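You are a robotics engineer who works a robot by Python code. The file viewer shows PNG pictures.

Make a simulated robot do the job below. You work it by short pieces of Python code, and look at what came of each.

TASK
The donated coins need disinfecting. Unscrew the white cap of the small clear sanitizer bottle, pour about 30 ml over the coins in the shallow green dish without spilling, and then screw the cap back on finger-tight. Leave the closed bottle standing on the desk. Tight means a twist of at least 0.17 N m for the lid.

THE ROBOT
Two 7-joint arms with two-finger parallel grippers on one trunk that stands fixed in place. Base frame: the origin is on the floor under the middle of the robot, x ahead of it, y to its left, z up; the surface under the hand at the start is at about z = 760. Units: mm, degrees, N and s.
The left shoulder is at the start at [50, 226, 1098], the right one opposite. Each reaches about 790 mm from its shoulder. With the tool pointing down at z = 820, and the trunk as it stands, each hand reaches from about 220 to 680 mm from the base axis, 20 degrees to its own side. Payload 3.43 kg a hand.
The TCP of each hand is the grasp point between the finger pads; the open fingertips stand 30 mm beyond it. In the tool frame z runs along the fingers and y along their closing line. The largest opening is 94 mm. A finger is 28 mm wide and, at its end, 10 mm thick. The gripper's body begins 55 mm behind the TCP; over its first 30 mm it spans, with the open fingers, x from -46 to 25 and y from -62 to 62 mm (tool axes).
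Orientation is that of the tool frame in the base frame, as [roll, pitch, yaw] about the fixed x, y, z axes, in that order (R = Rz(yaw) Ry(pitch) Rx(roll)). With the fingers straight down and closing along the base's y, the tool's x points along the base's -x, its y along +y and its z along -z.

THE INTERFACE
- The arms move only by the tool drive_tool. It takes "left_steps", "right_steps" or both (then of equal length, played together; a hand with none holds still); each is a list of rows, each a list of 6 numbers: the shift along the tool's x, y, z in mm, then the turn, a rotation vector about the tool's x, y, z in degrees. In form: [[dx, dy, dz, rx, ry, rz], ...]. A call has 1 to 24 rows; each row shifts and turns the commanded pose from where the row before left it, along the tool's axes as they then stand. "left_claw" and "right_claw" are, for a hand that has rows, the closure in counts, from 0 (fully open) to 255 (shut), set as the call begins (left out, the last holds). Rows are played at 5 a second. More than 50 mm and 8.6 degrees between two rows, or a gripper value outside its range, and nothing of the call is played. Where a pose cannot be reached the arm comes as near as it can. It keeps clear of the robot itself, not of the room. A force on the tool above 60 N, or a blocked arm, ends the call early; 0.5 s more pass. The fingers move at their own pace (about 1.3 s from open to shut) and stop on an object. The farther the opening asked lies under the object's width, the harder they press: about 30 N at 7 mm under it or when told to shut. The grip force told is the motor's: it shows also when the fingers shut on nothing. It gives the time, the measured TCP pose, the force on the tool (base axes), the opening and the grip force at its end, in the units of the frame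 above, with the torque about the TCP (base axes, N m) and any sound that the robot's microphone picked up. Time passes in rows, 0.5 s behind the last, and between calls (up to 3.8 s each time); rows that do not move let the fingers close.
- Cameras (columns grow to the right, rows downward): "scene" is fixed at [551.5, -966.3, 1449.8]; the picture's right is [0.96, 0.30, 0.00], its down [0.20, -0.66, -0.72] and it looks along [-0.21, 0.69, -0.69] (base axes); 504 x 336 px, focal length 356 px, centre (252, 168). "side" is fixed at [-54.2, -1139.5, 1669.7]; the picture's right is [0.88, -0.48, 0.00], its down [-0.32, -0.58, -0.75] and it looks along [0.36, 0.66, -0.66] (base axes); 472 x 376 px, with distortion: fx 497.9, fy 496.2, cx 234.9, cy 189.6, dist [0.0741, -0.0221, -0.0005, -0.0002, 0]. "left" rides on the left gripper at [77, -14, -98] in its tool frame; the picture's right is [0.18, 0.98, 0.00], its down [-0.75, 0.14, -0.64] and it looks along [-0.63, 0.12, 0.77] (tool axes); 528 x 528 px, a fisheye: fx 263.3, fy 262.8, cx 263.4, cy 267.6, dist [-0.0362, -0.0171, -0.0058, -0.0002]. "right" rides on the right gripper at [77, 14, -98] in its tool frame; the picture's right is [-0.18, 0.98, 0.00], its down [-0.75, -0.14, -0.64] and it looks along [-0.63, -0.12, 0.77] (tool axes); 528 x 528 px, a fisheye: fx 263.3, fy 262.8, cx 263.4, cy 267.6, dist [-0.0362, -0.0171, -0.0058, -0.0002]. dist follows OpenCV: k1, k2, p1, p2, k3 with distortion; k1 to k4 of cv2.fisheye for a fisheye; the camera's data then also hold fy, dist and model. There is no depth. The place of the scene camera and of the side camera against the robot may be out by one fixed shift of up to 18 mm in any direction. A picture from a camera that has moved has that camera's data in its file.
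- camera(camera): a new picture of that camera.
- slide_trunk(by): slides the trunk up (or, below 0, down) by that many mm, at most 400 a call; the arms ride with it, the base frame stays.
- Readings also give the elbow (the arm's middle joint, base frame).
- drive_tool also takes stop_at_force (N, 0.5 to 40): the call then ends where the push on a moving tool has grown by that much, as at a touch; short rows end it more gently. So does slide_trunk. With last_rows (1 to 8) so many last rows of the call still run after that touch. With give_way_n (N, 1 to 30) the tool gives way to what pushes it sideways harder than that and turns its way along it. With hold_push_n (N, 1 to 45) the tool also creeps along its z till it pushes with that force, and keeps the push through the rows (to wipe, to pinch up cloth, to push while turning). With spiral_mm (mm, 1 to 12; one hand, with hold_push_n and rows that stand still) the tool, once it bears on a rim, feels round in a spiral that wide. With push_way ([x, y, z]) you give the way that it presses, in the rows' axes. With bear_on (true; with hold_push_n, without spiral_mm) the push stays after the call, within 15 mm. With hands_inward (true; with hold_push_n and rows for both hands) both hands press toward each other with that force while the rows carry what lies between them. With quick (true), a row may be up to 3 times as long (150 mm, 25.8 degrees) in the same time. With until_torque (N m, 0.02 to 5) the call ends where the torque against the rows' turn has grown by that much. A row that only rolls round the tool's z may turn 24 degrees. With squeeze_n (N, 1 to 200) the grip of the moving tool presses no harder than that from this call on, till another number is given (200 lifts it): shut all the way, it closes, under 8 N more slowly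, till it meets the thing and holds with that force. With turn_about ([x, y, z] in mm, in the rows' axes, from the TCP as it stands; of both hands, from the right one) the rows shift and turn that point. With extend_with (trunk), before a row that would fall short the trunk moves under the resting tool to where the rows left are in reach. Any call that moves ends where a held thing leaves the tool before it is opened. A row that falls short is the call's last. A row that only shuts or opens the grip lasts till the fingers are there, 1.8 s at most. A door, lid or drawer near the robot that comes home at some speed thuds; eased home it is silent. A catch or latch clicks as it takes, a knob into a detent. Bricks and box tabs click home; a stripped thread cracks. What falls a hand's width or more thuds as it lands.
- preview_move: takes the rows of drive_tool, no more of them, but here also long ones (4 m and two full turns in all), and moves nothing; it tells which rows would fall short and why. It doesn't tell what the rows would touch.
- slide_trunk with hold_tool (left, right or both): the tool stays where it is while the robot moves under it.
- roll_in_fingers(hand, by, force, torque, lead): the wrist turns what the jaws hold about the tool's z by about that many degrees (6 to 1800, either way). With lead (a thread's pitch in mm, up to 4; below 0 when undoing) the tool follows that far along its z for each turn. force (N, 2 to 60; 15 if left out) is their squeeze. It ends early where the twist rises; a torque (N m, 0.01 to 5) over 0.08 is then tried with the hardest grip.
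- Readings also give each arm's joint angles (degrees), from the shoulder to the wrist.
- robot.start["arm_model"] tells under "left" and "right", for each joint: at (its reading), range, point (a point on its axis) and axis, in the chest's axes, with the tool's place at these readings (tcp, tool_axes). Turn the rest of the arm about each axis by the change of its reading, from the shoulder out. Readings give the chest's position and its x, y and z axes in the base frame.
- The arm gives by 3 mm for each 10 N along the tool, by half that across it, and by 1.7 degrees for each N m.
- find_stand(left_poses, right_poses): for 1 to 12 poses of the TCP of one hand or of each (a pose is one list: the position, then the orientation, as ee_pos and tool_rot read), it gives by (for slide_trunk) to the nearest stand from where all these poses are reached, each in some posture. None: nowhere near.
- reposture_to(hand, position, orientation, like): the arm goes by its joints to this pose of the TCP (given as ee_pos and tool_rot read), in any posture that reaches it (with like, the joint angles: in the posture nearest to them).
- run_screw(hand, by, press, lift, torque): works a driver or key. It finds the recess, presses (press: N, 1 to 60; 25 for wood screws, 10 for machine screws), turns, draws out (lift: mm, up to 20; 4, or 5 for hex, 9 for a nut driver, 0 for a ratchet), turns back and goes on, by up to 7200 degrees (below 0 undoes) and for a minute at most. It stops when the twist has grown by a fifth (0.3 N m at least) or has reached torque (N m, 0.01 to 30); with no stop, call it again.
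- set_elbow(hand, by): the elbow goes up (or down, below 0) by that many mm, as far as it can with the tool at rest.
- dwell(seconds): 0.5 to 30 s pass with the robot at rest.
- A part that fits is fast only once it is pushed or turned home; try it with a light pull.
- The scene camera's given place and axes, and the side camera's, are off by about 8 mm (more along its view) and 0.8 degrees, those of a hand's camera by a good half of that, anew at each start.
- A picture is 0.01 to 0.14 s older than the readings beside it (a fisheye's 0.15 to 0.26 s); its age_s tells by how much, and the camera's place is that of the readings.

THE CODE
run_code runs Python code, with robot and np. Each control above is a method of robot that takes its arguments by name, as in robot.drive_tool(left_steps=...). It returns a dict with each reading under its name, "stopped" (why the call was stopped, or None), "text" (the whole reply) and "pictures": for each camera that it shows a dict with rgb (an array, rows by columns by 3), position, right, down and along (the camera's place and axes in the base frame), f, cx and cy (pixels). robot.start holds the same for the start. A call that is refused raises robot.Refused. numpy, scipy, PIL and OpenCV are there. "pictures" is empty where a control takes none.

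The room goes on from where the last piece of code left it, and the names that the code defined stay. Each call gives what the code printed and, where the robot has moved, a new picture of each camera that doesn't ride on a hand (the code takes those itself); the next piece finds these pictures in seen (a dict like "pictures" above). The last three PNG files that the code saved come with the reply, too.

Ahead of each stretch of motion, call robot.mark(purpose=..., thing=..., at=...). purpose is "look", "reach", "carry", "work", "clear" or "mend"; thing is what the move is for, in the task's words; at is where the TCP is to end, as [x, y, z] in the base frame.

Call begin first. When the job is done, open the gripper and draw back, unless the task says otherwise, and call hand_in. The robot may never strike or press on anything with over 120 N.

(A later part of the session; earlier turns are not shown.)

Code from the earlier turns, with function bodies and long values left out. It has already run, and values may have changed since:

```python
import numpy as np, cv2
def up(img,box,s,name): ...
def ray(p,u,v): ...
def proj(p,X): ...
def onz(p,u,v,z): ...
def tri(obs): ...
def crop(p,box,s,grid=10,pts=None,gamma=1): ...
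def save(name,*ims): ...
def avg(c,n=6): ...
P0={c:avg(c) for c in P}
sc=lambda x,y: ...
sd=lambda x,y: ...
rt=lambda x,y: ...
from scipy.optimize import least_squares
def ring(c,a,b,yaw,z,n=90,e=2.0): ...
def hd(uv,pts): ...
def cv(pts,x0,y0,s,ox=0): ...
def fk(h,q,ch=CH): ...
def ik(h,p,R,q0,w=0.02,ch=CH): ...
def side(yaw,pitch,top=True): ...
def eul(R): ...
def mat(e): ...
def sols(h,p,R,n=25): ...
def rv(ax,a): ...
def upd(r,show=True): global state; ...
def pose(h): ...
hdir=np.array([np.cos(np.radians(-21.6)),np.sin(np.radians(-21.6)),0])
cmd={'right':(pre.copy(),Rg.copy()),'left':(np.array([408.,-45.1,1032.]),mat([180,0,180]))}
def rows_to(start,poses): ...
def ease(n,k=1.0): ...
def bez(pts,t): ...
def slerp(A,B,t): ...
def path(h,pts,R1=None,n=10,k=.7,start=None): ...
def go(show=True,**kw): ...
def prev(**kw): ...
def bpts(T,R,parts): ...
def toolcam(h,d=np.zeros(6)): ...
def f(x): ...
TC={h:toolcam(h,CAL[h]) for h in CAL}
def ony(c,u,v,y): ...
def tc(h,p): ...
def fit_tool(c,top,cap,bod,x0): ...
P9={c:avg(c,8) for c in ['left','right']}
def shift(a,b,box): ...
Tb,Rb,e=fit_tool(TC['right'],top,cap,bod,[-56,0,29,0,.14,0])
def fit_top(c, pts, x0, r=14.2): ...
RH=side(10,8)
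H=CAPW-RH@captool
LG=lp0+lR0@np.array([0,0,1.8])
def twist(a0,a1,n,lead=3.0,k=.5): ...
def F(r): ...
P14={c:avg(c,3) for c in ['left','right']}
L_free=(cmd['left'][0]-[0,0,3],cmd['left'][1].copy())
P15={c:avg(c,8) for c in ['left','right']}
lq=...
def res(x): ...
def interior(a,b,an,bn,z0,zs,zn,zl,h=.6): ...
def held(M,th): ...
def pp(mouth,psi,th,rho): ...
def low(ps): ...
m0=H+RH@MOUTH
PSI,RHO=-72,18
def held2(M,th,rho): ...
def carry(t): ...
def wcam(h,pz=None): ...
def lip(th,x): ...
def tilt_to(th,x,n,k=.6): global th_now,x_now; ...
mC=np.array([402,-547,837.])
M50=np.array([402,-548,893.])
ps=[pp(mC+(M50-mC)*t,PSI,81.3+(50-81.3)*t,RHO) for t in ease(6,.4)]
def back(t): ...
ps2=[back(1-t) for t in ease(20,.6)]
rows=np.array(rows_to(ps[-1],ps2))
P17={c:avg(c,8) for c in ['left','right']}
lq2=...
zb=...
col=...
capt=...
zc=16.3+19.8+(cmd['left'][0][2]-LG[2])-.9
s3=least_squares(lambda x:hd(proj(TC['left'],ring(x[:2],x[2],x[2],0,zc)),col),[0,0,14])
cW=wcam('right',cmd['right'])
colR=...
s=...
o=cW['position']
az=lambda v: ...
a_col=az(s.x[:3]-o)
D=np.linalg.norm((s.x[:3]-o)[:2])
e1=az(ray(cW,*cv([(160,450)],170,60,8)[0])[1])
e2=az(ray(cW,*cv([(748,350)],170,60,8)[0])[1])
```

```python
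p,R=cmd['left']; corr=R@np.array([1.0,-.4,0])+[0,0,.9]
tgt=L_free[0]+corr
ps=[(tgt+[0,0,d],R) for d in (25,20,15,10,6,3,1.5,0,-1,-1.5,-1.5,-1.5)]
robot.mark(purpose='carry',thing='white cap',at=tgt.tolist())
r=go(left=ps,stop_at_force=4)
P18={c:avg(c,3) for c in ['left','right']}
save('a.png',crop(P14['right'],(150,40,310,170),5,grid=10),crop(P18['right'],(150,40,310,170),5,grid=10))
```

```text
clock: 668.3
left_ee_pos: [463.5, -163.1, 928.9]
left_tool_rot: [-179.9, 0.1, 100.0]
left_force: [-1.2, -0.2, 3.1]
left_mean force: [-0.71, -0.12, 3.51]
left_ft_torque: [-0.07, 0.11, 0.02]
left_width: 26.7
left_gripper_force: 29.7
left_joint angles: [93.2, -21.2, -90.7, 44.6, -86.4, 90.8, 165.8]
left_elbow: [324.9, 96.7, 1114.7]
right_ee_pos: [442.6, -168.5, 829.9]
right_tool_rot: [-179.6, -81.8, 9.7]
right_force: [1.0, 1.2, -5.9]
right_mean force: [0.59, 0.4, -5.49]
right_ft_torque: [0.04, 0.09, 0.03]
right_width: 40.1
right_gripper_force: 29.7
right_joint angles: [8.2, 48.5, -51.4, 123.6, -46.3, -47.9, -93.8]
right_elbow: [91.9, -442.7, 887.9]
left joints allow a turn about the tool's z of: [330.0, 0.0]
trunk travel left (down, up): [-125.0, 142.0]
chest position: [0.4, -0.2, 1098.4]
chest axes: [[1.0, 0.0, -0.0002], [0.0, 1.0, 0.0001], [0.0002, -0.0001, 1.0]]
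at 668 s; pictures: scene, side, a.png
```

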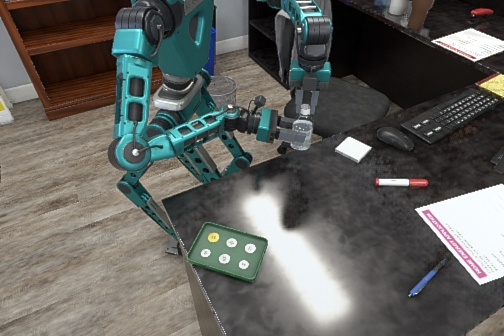

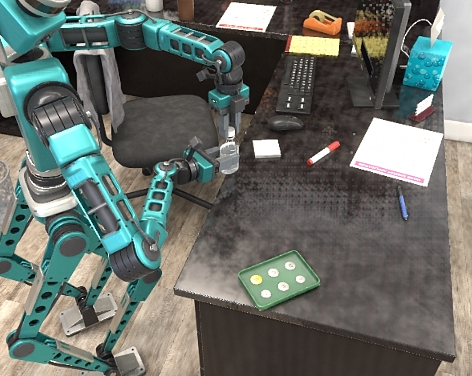

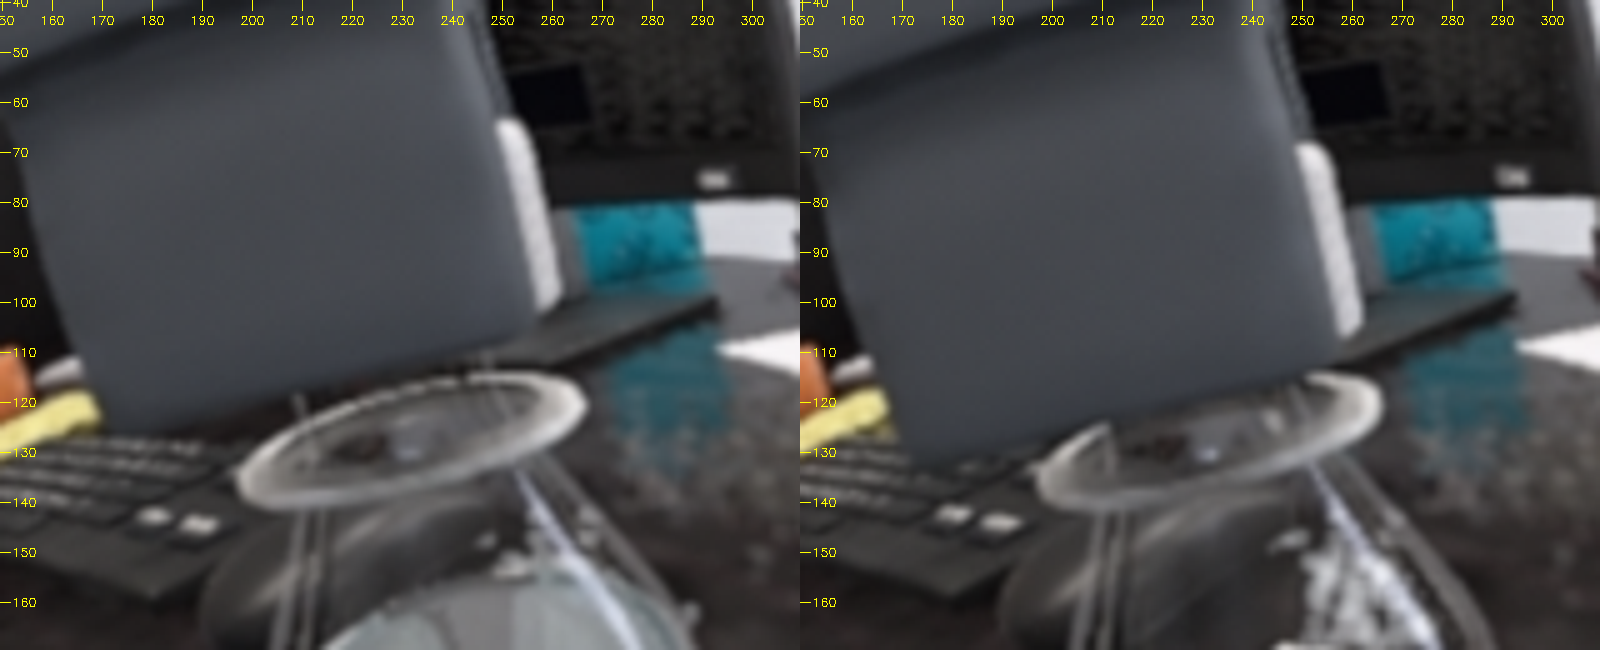

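```python
print(r['stopped'],cmd['left'][0])
pS,RS=cmd['left'][0].copy(),cmd['left'][1].copy(); e2=RS@np.array([-1.4,-.1,0])
def screw(angles,lead=3.0): return [(pS+e2-rv([0,0,1],-a)@e2-np.array([0,0,lead*a/360]),rv([0,0,1],-a)@RS) for a in angles]
robot.mark(purpose='work',thing='white cap',at=(pS-[0,0,2.5]).tolist())
angs=np.cumsum([8,15,20,20,20,20,20,20,20,18,15,12,10,8,8,8,8,8,8,8,8,8,8,8]); print(angs)
r=go(left=screw(angs),until_torque=.22)
P19={c:avg(c,3) for c in ['left','right']}
save('a.png',crop(P9['right'],(150,40,310,170),5,grid=10),crop(P19['right'],(150,40,310,170),5,grid=10))
```

```text
None [ 464.4 -162.8  926.8]
[  8  23  43  63  83 103 123 143 163 181 196 208 218 226 234 242 250 258 266 274 282 290 298 306]
clock: 672.8
left_ee_pos: [462.9, -164.8, 926.3]
left_tool_rot: [-179.8, 0.0, -162.8]
left_force: [0.9, -0.1, 0.7]
left_ft_torque: [0.02, 0.03, -0.28]
left_width: 26.7
left_gripper_force: 29.5
left_joint angles: [92.5, -21.2, -89.9, 45.1, -87.9, 90.8, -96.4]
left_elbow: [326.8, 96.6, 1110.5]
right_ee_pos: [442.9, -168.5, 830.1]
right_tool_rot: [178.0, -81.9, 12.1]
right_force: [0.7, 0.3, -2.9]
right_ft_torque: [0.02, 0.04, 0.24]
right_width: 40.1
right_gripper_force: 29.9
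right_joint angles: [8.3, 48.6, -51.4, 123.5, -46.4, -47.8, -94.0]
right_elbow: [91.9, -442.7, 887.9]
left joints allow a turn about the tool's z of: [70.0, -270.0]
trunk travel left (down, up): [-126.0, 141.0]
chest position: [0.3, -0.2, 1098.4]
chest axes: [[1.0, 0.0, -0.0002], [0.0, 1.0, 0.0002], [0.0002, -0.0002, 1.0]]
stopped in row 20 (left hand): the torque grew by the amount asked; the commanded pose is now the measured one
at 673 s; pictures: scene, side, a.png
```

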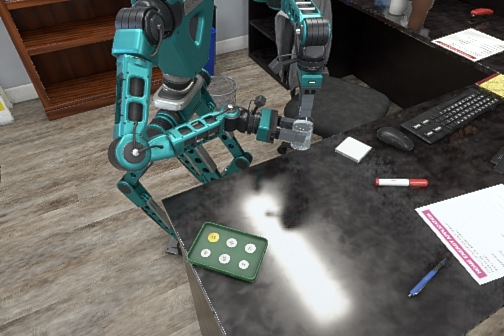

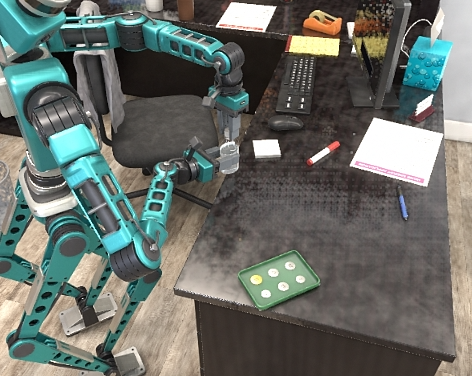

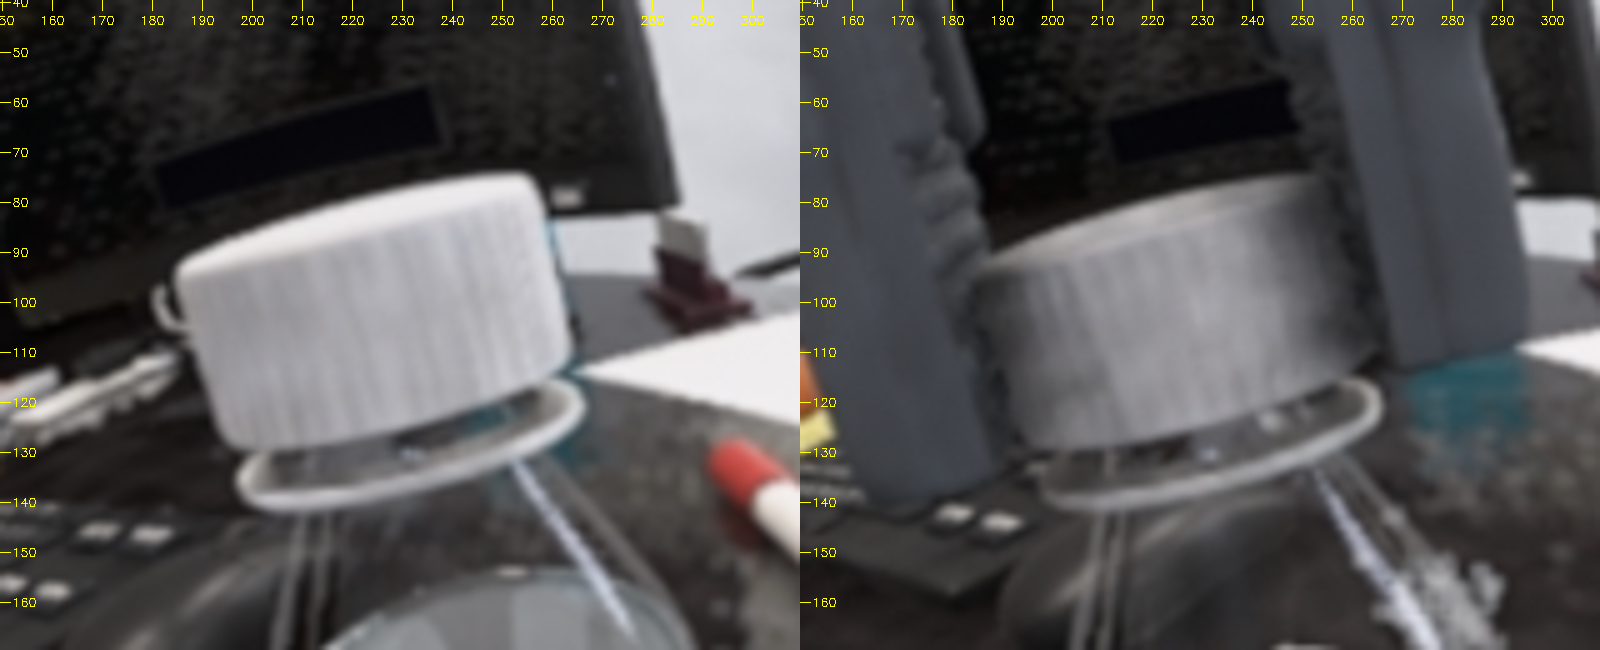

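```python
def tq(n=4):
    L=[]
    for i in range(n):
        r=upd(robot.dwell(seconds=.5),False); L.append([r['left_ft_torque'][2],r['right_ft_torque'][2]])
    L=np.mean(L,0); return round((L[0]-L[1])/2,3)
tot=0
for step in (3,2,2,2,2,2,2,2):
    p,R=cmd['left']
    r=go(left=[(p,rv([0,0,1],-step)@R)],show=False); tot+=step
    t=(r['left_ft_torque'][2]-r['right_ft_torque'][2])/2
    print(tot,r['left_ft_torque'],r['right_ft_torque'],r['left_tool_rot'][2],r['left_joint angles'][6],r['stopped'],[l for l in r['text'].split('\n') if 'sound' in l or 'heard' in l])
    if t>=.28: break
print('torque',tq(3))
P20={c:avg(c,3) for c in ['left','right']}
save('a.png',crop(P19['right'],(150,40,330,330),3,grid=20),crop(P20['right'],(150,40,330,330),3,grid=20))
```

```text
3 [-0.07, 0.04, 0.28] [-0.09, 0.07, -0.25] -164.7 -98.4 None []
5 [-0.03, 0.03, 0.33] [-0.07, 0.08, -0.28] -166.8 -100.7 None []
torque 0.315
at 675 s; pictures: scene, side, a.png
```

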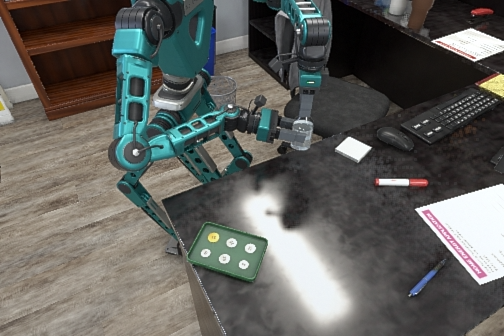

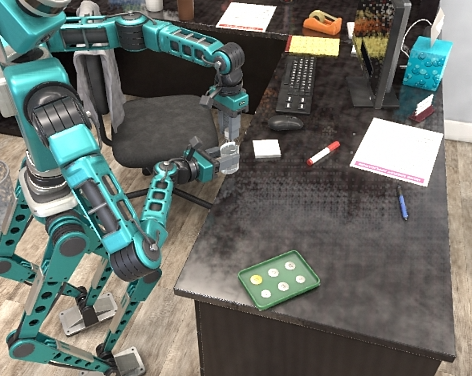

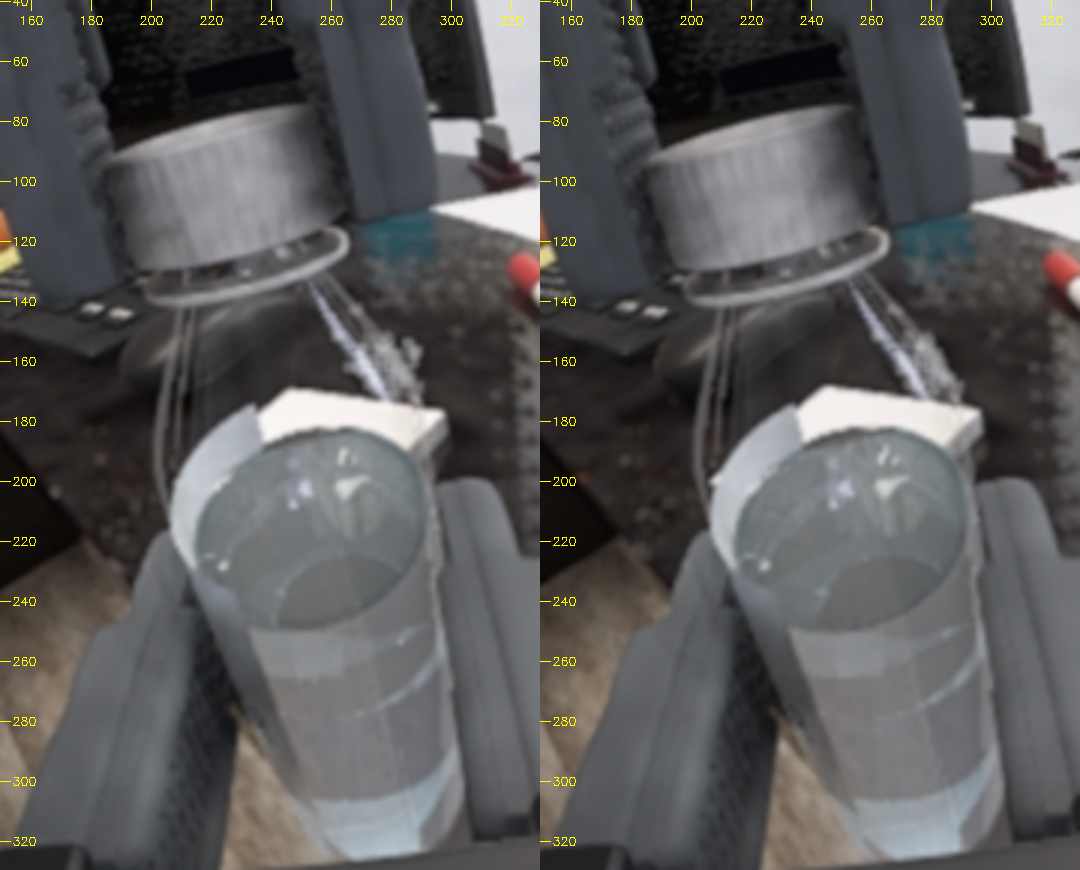

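```python
p,R=cmd['left']; LEND=np.array([420,-80,1020.])
robot.mark(purpose='clear',thing='white cap',at=LEND.tolist())
ps=[(p,R)]*3; st=(p,R)
ps+=path('left',[p+[0,0,75],LEND],mat([180,0,180]),n=8,k=.6,start=st)
r=go(left=ps,left_claw=70,show=False); F(r)
P21=avg('right',3)
Rp=side(-21.6,8); GP=np.array([531,-280,817.6])-21.3*hdir
robot.mark(purpose='carry',thing='sanitizer bottle',at=GP.tolist())
ps=path('right',[(H+GP)/2+[0,0,22],GP+[0,0,5]],Rp,n=9)
r=go(right=ps,show=False); F(r)
r=go(right=[(GP+[0,0,d],Rp) for d in (3,1.5,.3,-.6,-1.2,-1.2,-1.2)],stop_at_force=4)
P22=avg('right',3)
save('a.png',crop(P21,(130,40,370,340),3,grid=20),crop(P22,(130,40,370,340),3,grid=20))
```

```text
{'stopped': None, 'left_force': [-0.5, 0.5, 0.2], 'left_ft_torque': [0.0, 0.0, 0.0], 'left_width': 68.4, 'left_gripper_force': 0.1, 'right_force': [0.0, 0.7, -2.3], 'right_ft_torque': [-0.02, 0.08, -0.01], 'right_width': 40.1, 'right_gripper_force': 29.8}
{'stopped': None, 'left_force': [-0.1, -0.2, 0.2], 'left_ft_torque': [0.0, -0.01, -0.03], 'left_width': 68.4, 'left_gripper_force': 0.1, 'right_force': [-0.7, -0.3, -2.9], 'right_ft_torque': [0.04, 0.02, 0.0], 'right_width': 40.1, 'right_gripper_force': 30.1}
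clock: 682.2
left_ee_pos: [418.7, -79.2, 1019.8]
left_tool_rot: [-179.8, -0.2, -179.7]
left_force: [0.3, 0.7, 0.1]
left_mean force: [-0.52, -0.32, -0.5]
left_ft_torque: [-0.02, 0.03, 0.02]
left_width: 68.4
left_gripper_force: 0.1
left_joint angles: [100.6, -0.9, -82.1, 77.3, -81.2, 99.6, -100.0]
left_elbow: [345.0, 200.0, 1157.5]
right_ee_pos: [510.2, -272.7, 817.8]
right_tool_rot: [178.8, -81.9, -21.0]
right_force: [-0.4, -0.2, -1.6]
right_mean force: [-0.27, 0.34, -1.6]
right_ft_torque: [0.06, 0.03, -0.01]
right_width: 40.1
right_gripper_force: 30.0
right_joint angles: [12.7, 37.8, -43.2, 108.1, -45.3, -67.1, -93.8]
right_elbow: [118.2, -399.0, 857.3]
right joints allow a turn about the tool's z of: [180.0, -130.0]
trunk travel left (down, up): [-126.0, 141.0]
chest position: [0.3, -0.1, 1098.5]
chest axes: [[1.0, 0.0, -0.0001], [0.0, 1.0, 0.0], [0.0001, 0.0, 1.0]]
at 682 s; pictures: scene, side, a.png
```

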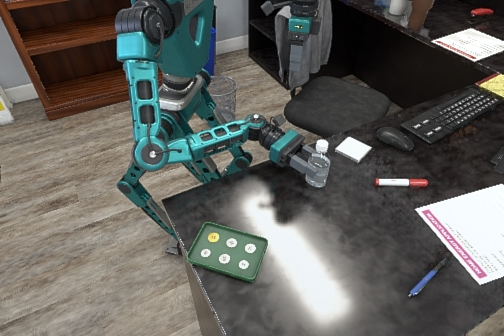

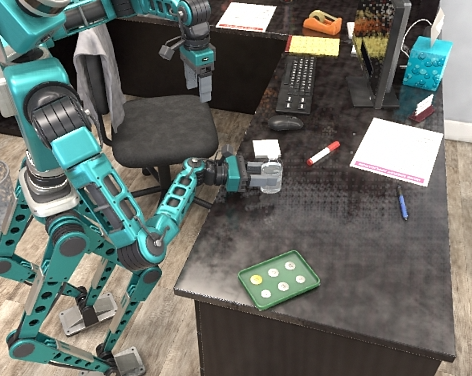

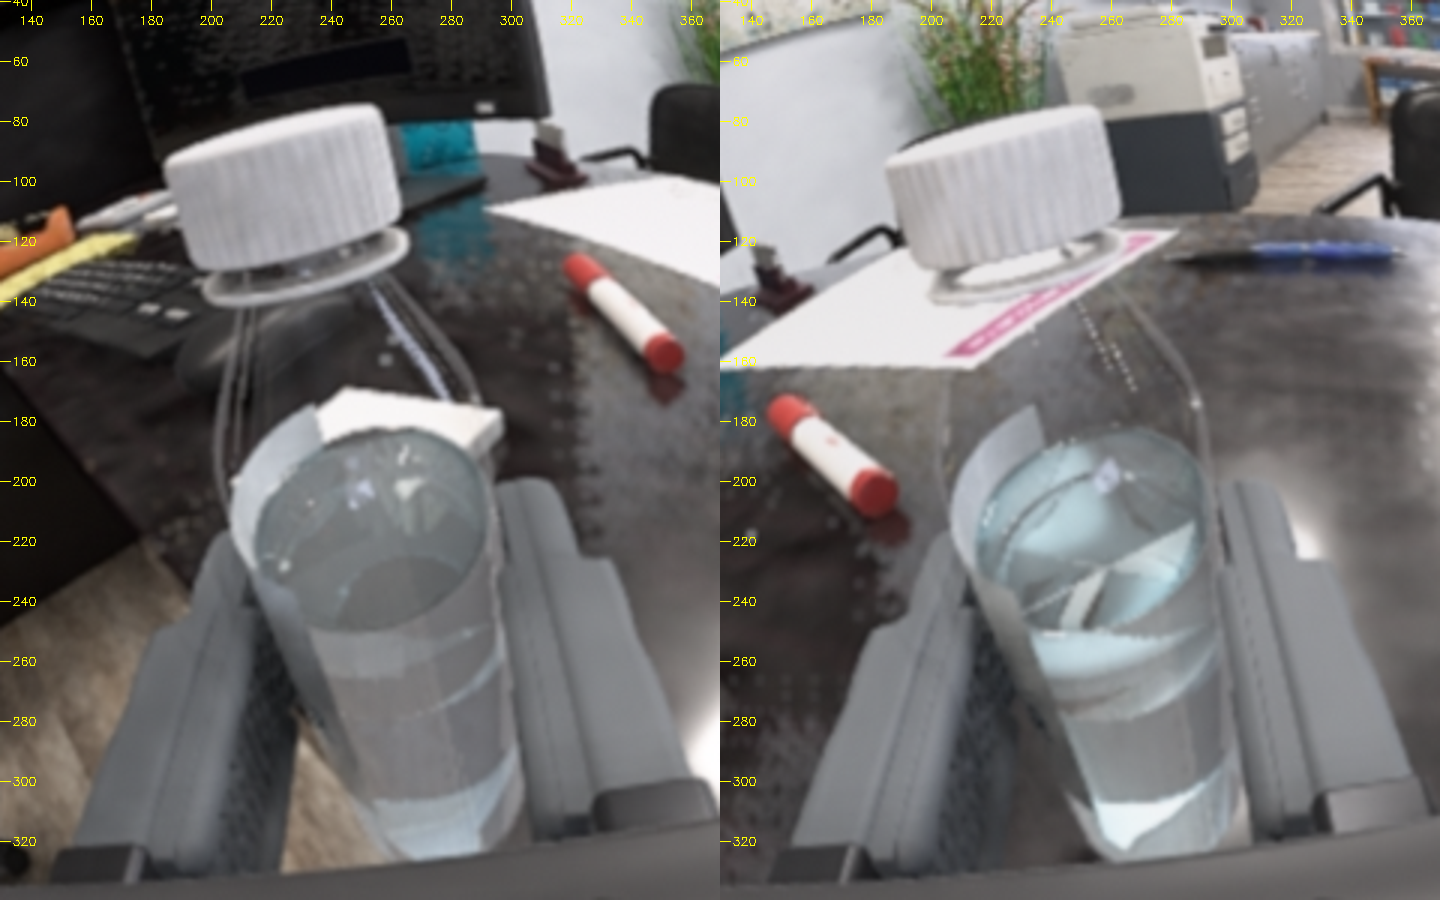

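```python
p,R=cmd['right']; REND=GP-120*hdir+[0,0,90]
robot.mark(purpose='clear',thing='sanitizer bottle',at=REND.tolist())
p1=p-[0,0,.7]
ps=[(p1,R)]*4+path('right',[p1-80*hdir+[0,0,5],REND],n=8,start=(p1,R))
r=go(right=ps,right_claw=0)
r=upd(robot.dwell(seconds=1.5),False)
PE={c:avg(c,6) for c in ['right','scene','side','left']}
save('a.png',crop(P0['scene'],(170,110,440,300),3,grid=0),crop(PE['scene'],(170,110,440,300),3,grid=0))
save('b.png',crop(P0['side'],(190,120,370,330),4,grid=0),crop(PE['side'],(190,120,370,330),4,grid=0))
save('c.png',crop(PE['right'],(0,0,528,528),2,grid=0))
```

```text
clock: 685.9
left_ee_pos: [418.6, -79.2, 1019.8]
left_tool_rot: [-179.8, -0.2, -179.7]
left_force: [0.1, -0.7, -0.1]
left_ft_torque: [0.02, 0.01, 0.0]
left_width: 68.4
left_gripper_force: 0.2
left_joint angles: [100.6, -0.9, -82.1, 77.3, -81.2, 99.6, -100.0]
left_elbow: [345.0, 200.0, 1157.5]
right_ee_pos: [399.5, -225.7, 907.8]
right_tool_rot: [177.2, -81.7, -19.3]
right_force: [-0.6, 1.3, -0.2]
right_ft_torque: [0.0, -0.01, 0.03]
right_width: 94.0
right_gripper_force: 0.1
right_joint angles: [4.9, 37.9, -45.7, 138.5, -49.0, -87.7, -110.8]
right_elbow: [86.1, -403.6, 852.8]
right joints allow a turn about the tool's z of: [160.0, -90.0]
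trunk travel left (down, up): [-126.0, 141.0]
chest position: [0.2, -0.1, 1098.4]
chest axes: [[1.0, 0.0, 0.0], [0.0, 1.0, 0.0], [0.0, 0.0, 1.0]]
at 687 s; pictures: scene, side, a.png, b.png, c.png
```

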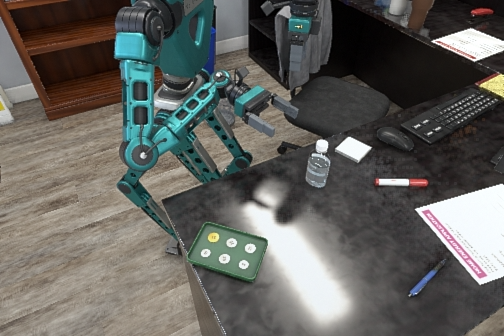

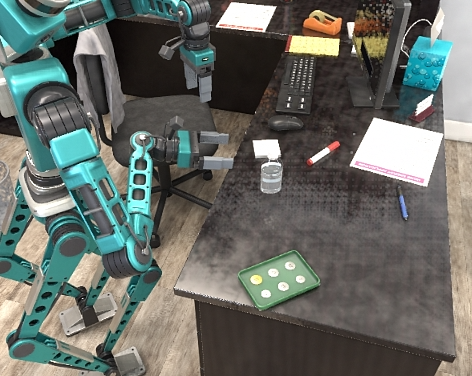

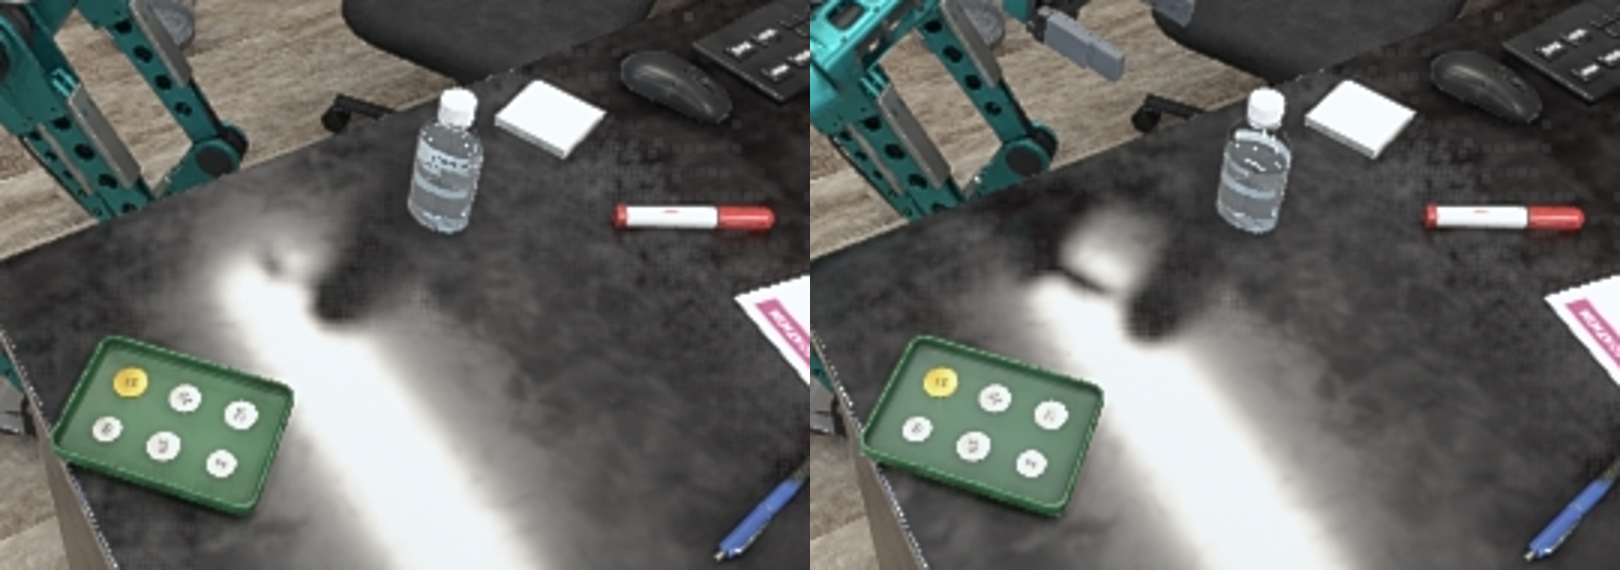

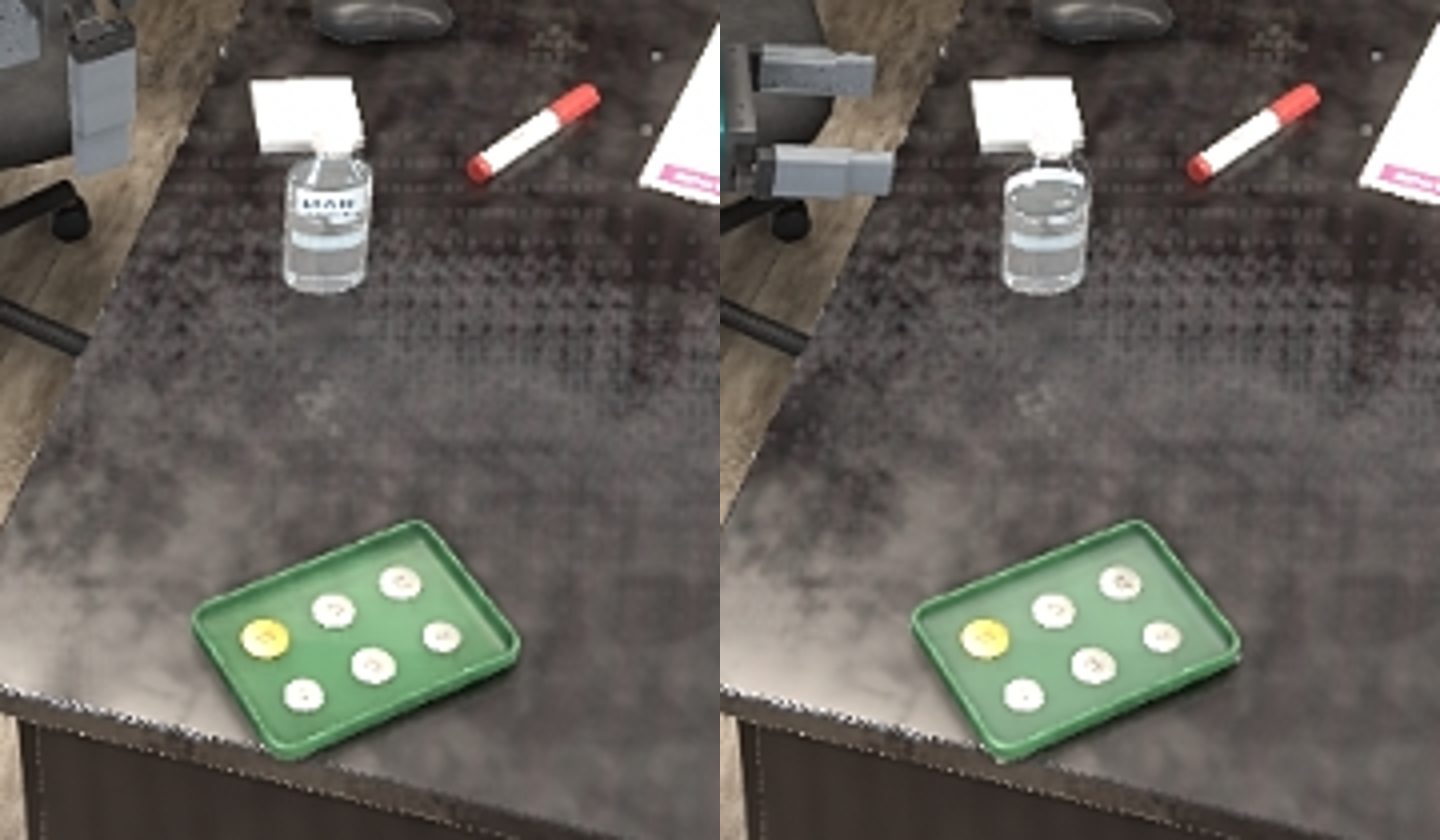

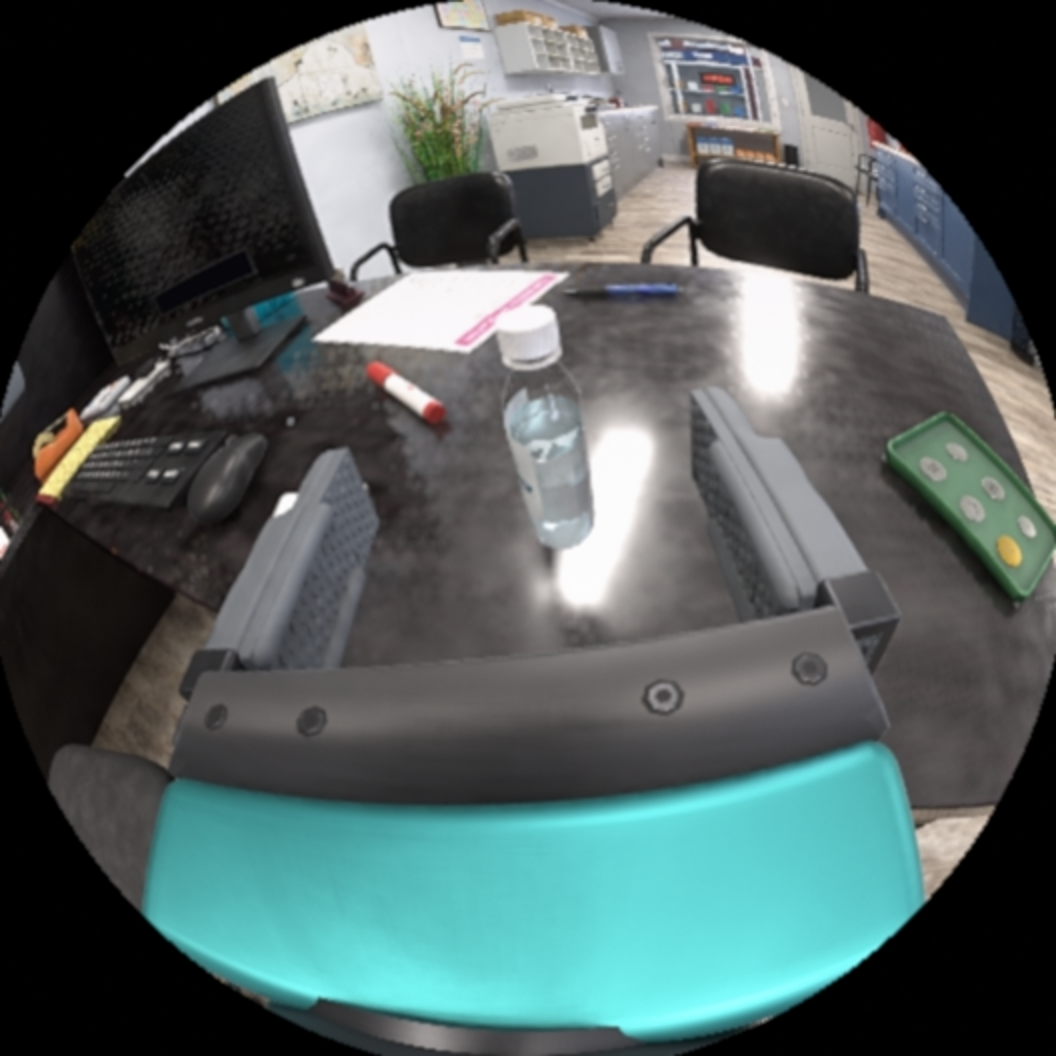

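Request:
hand_in()

```text
Handed in.
```

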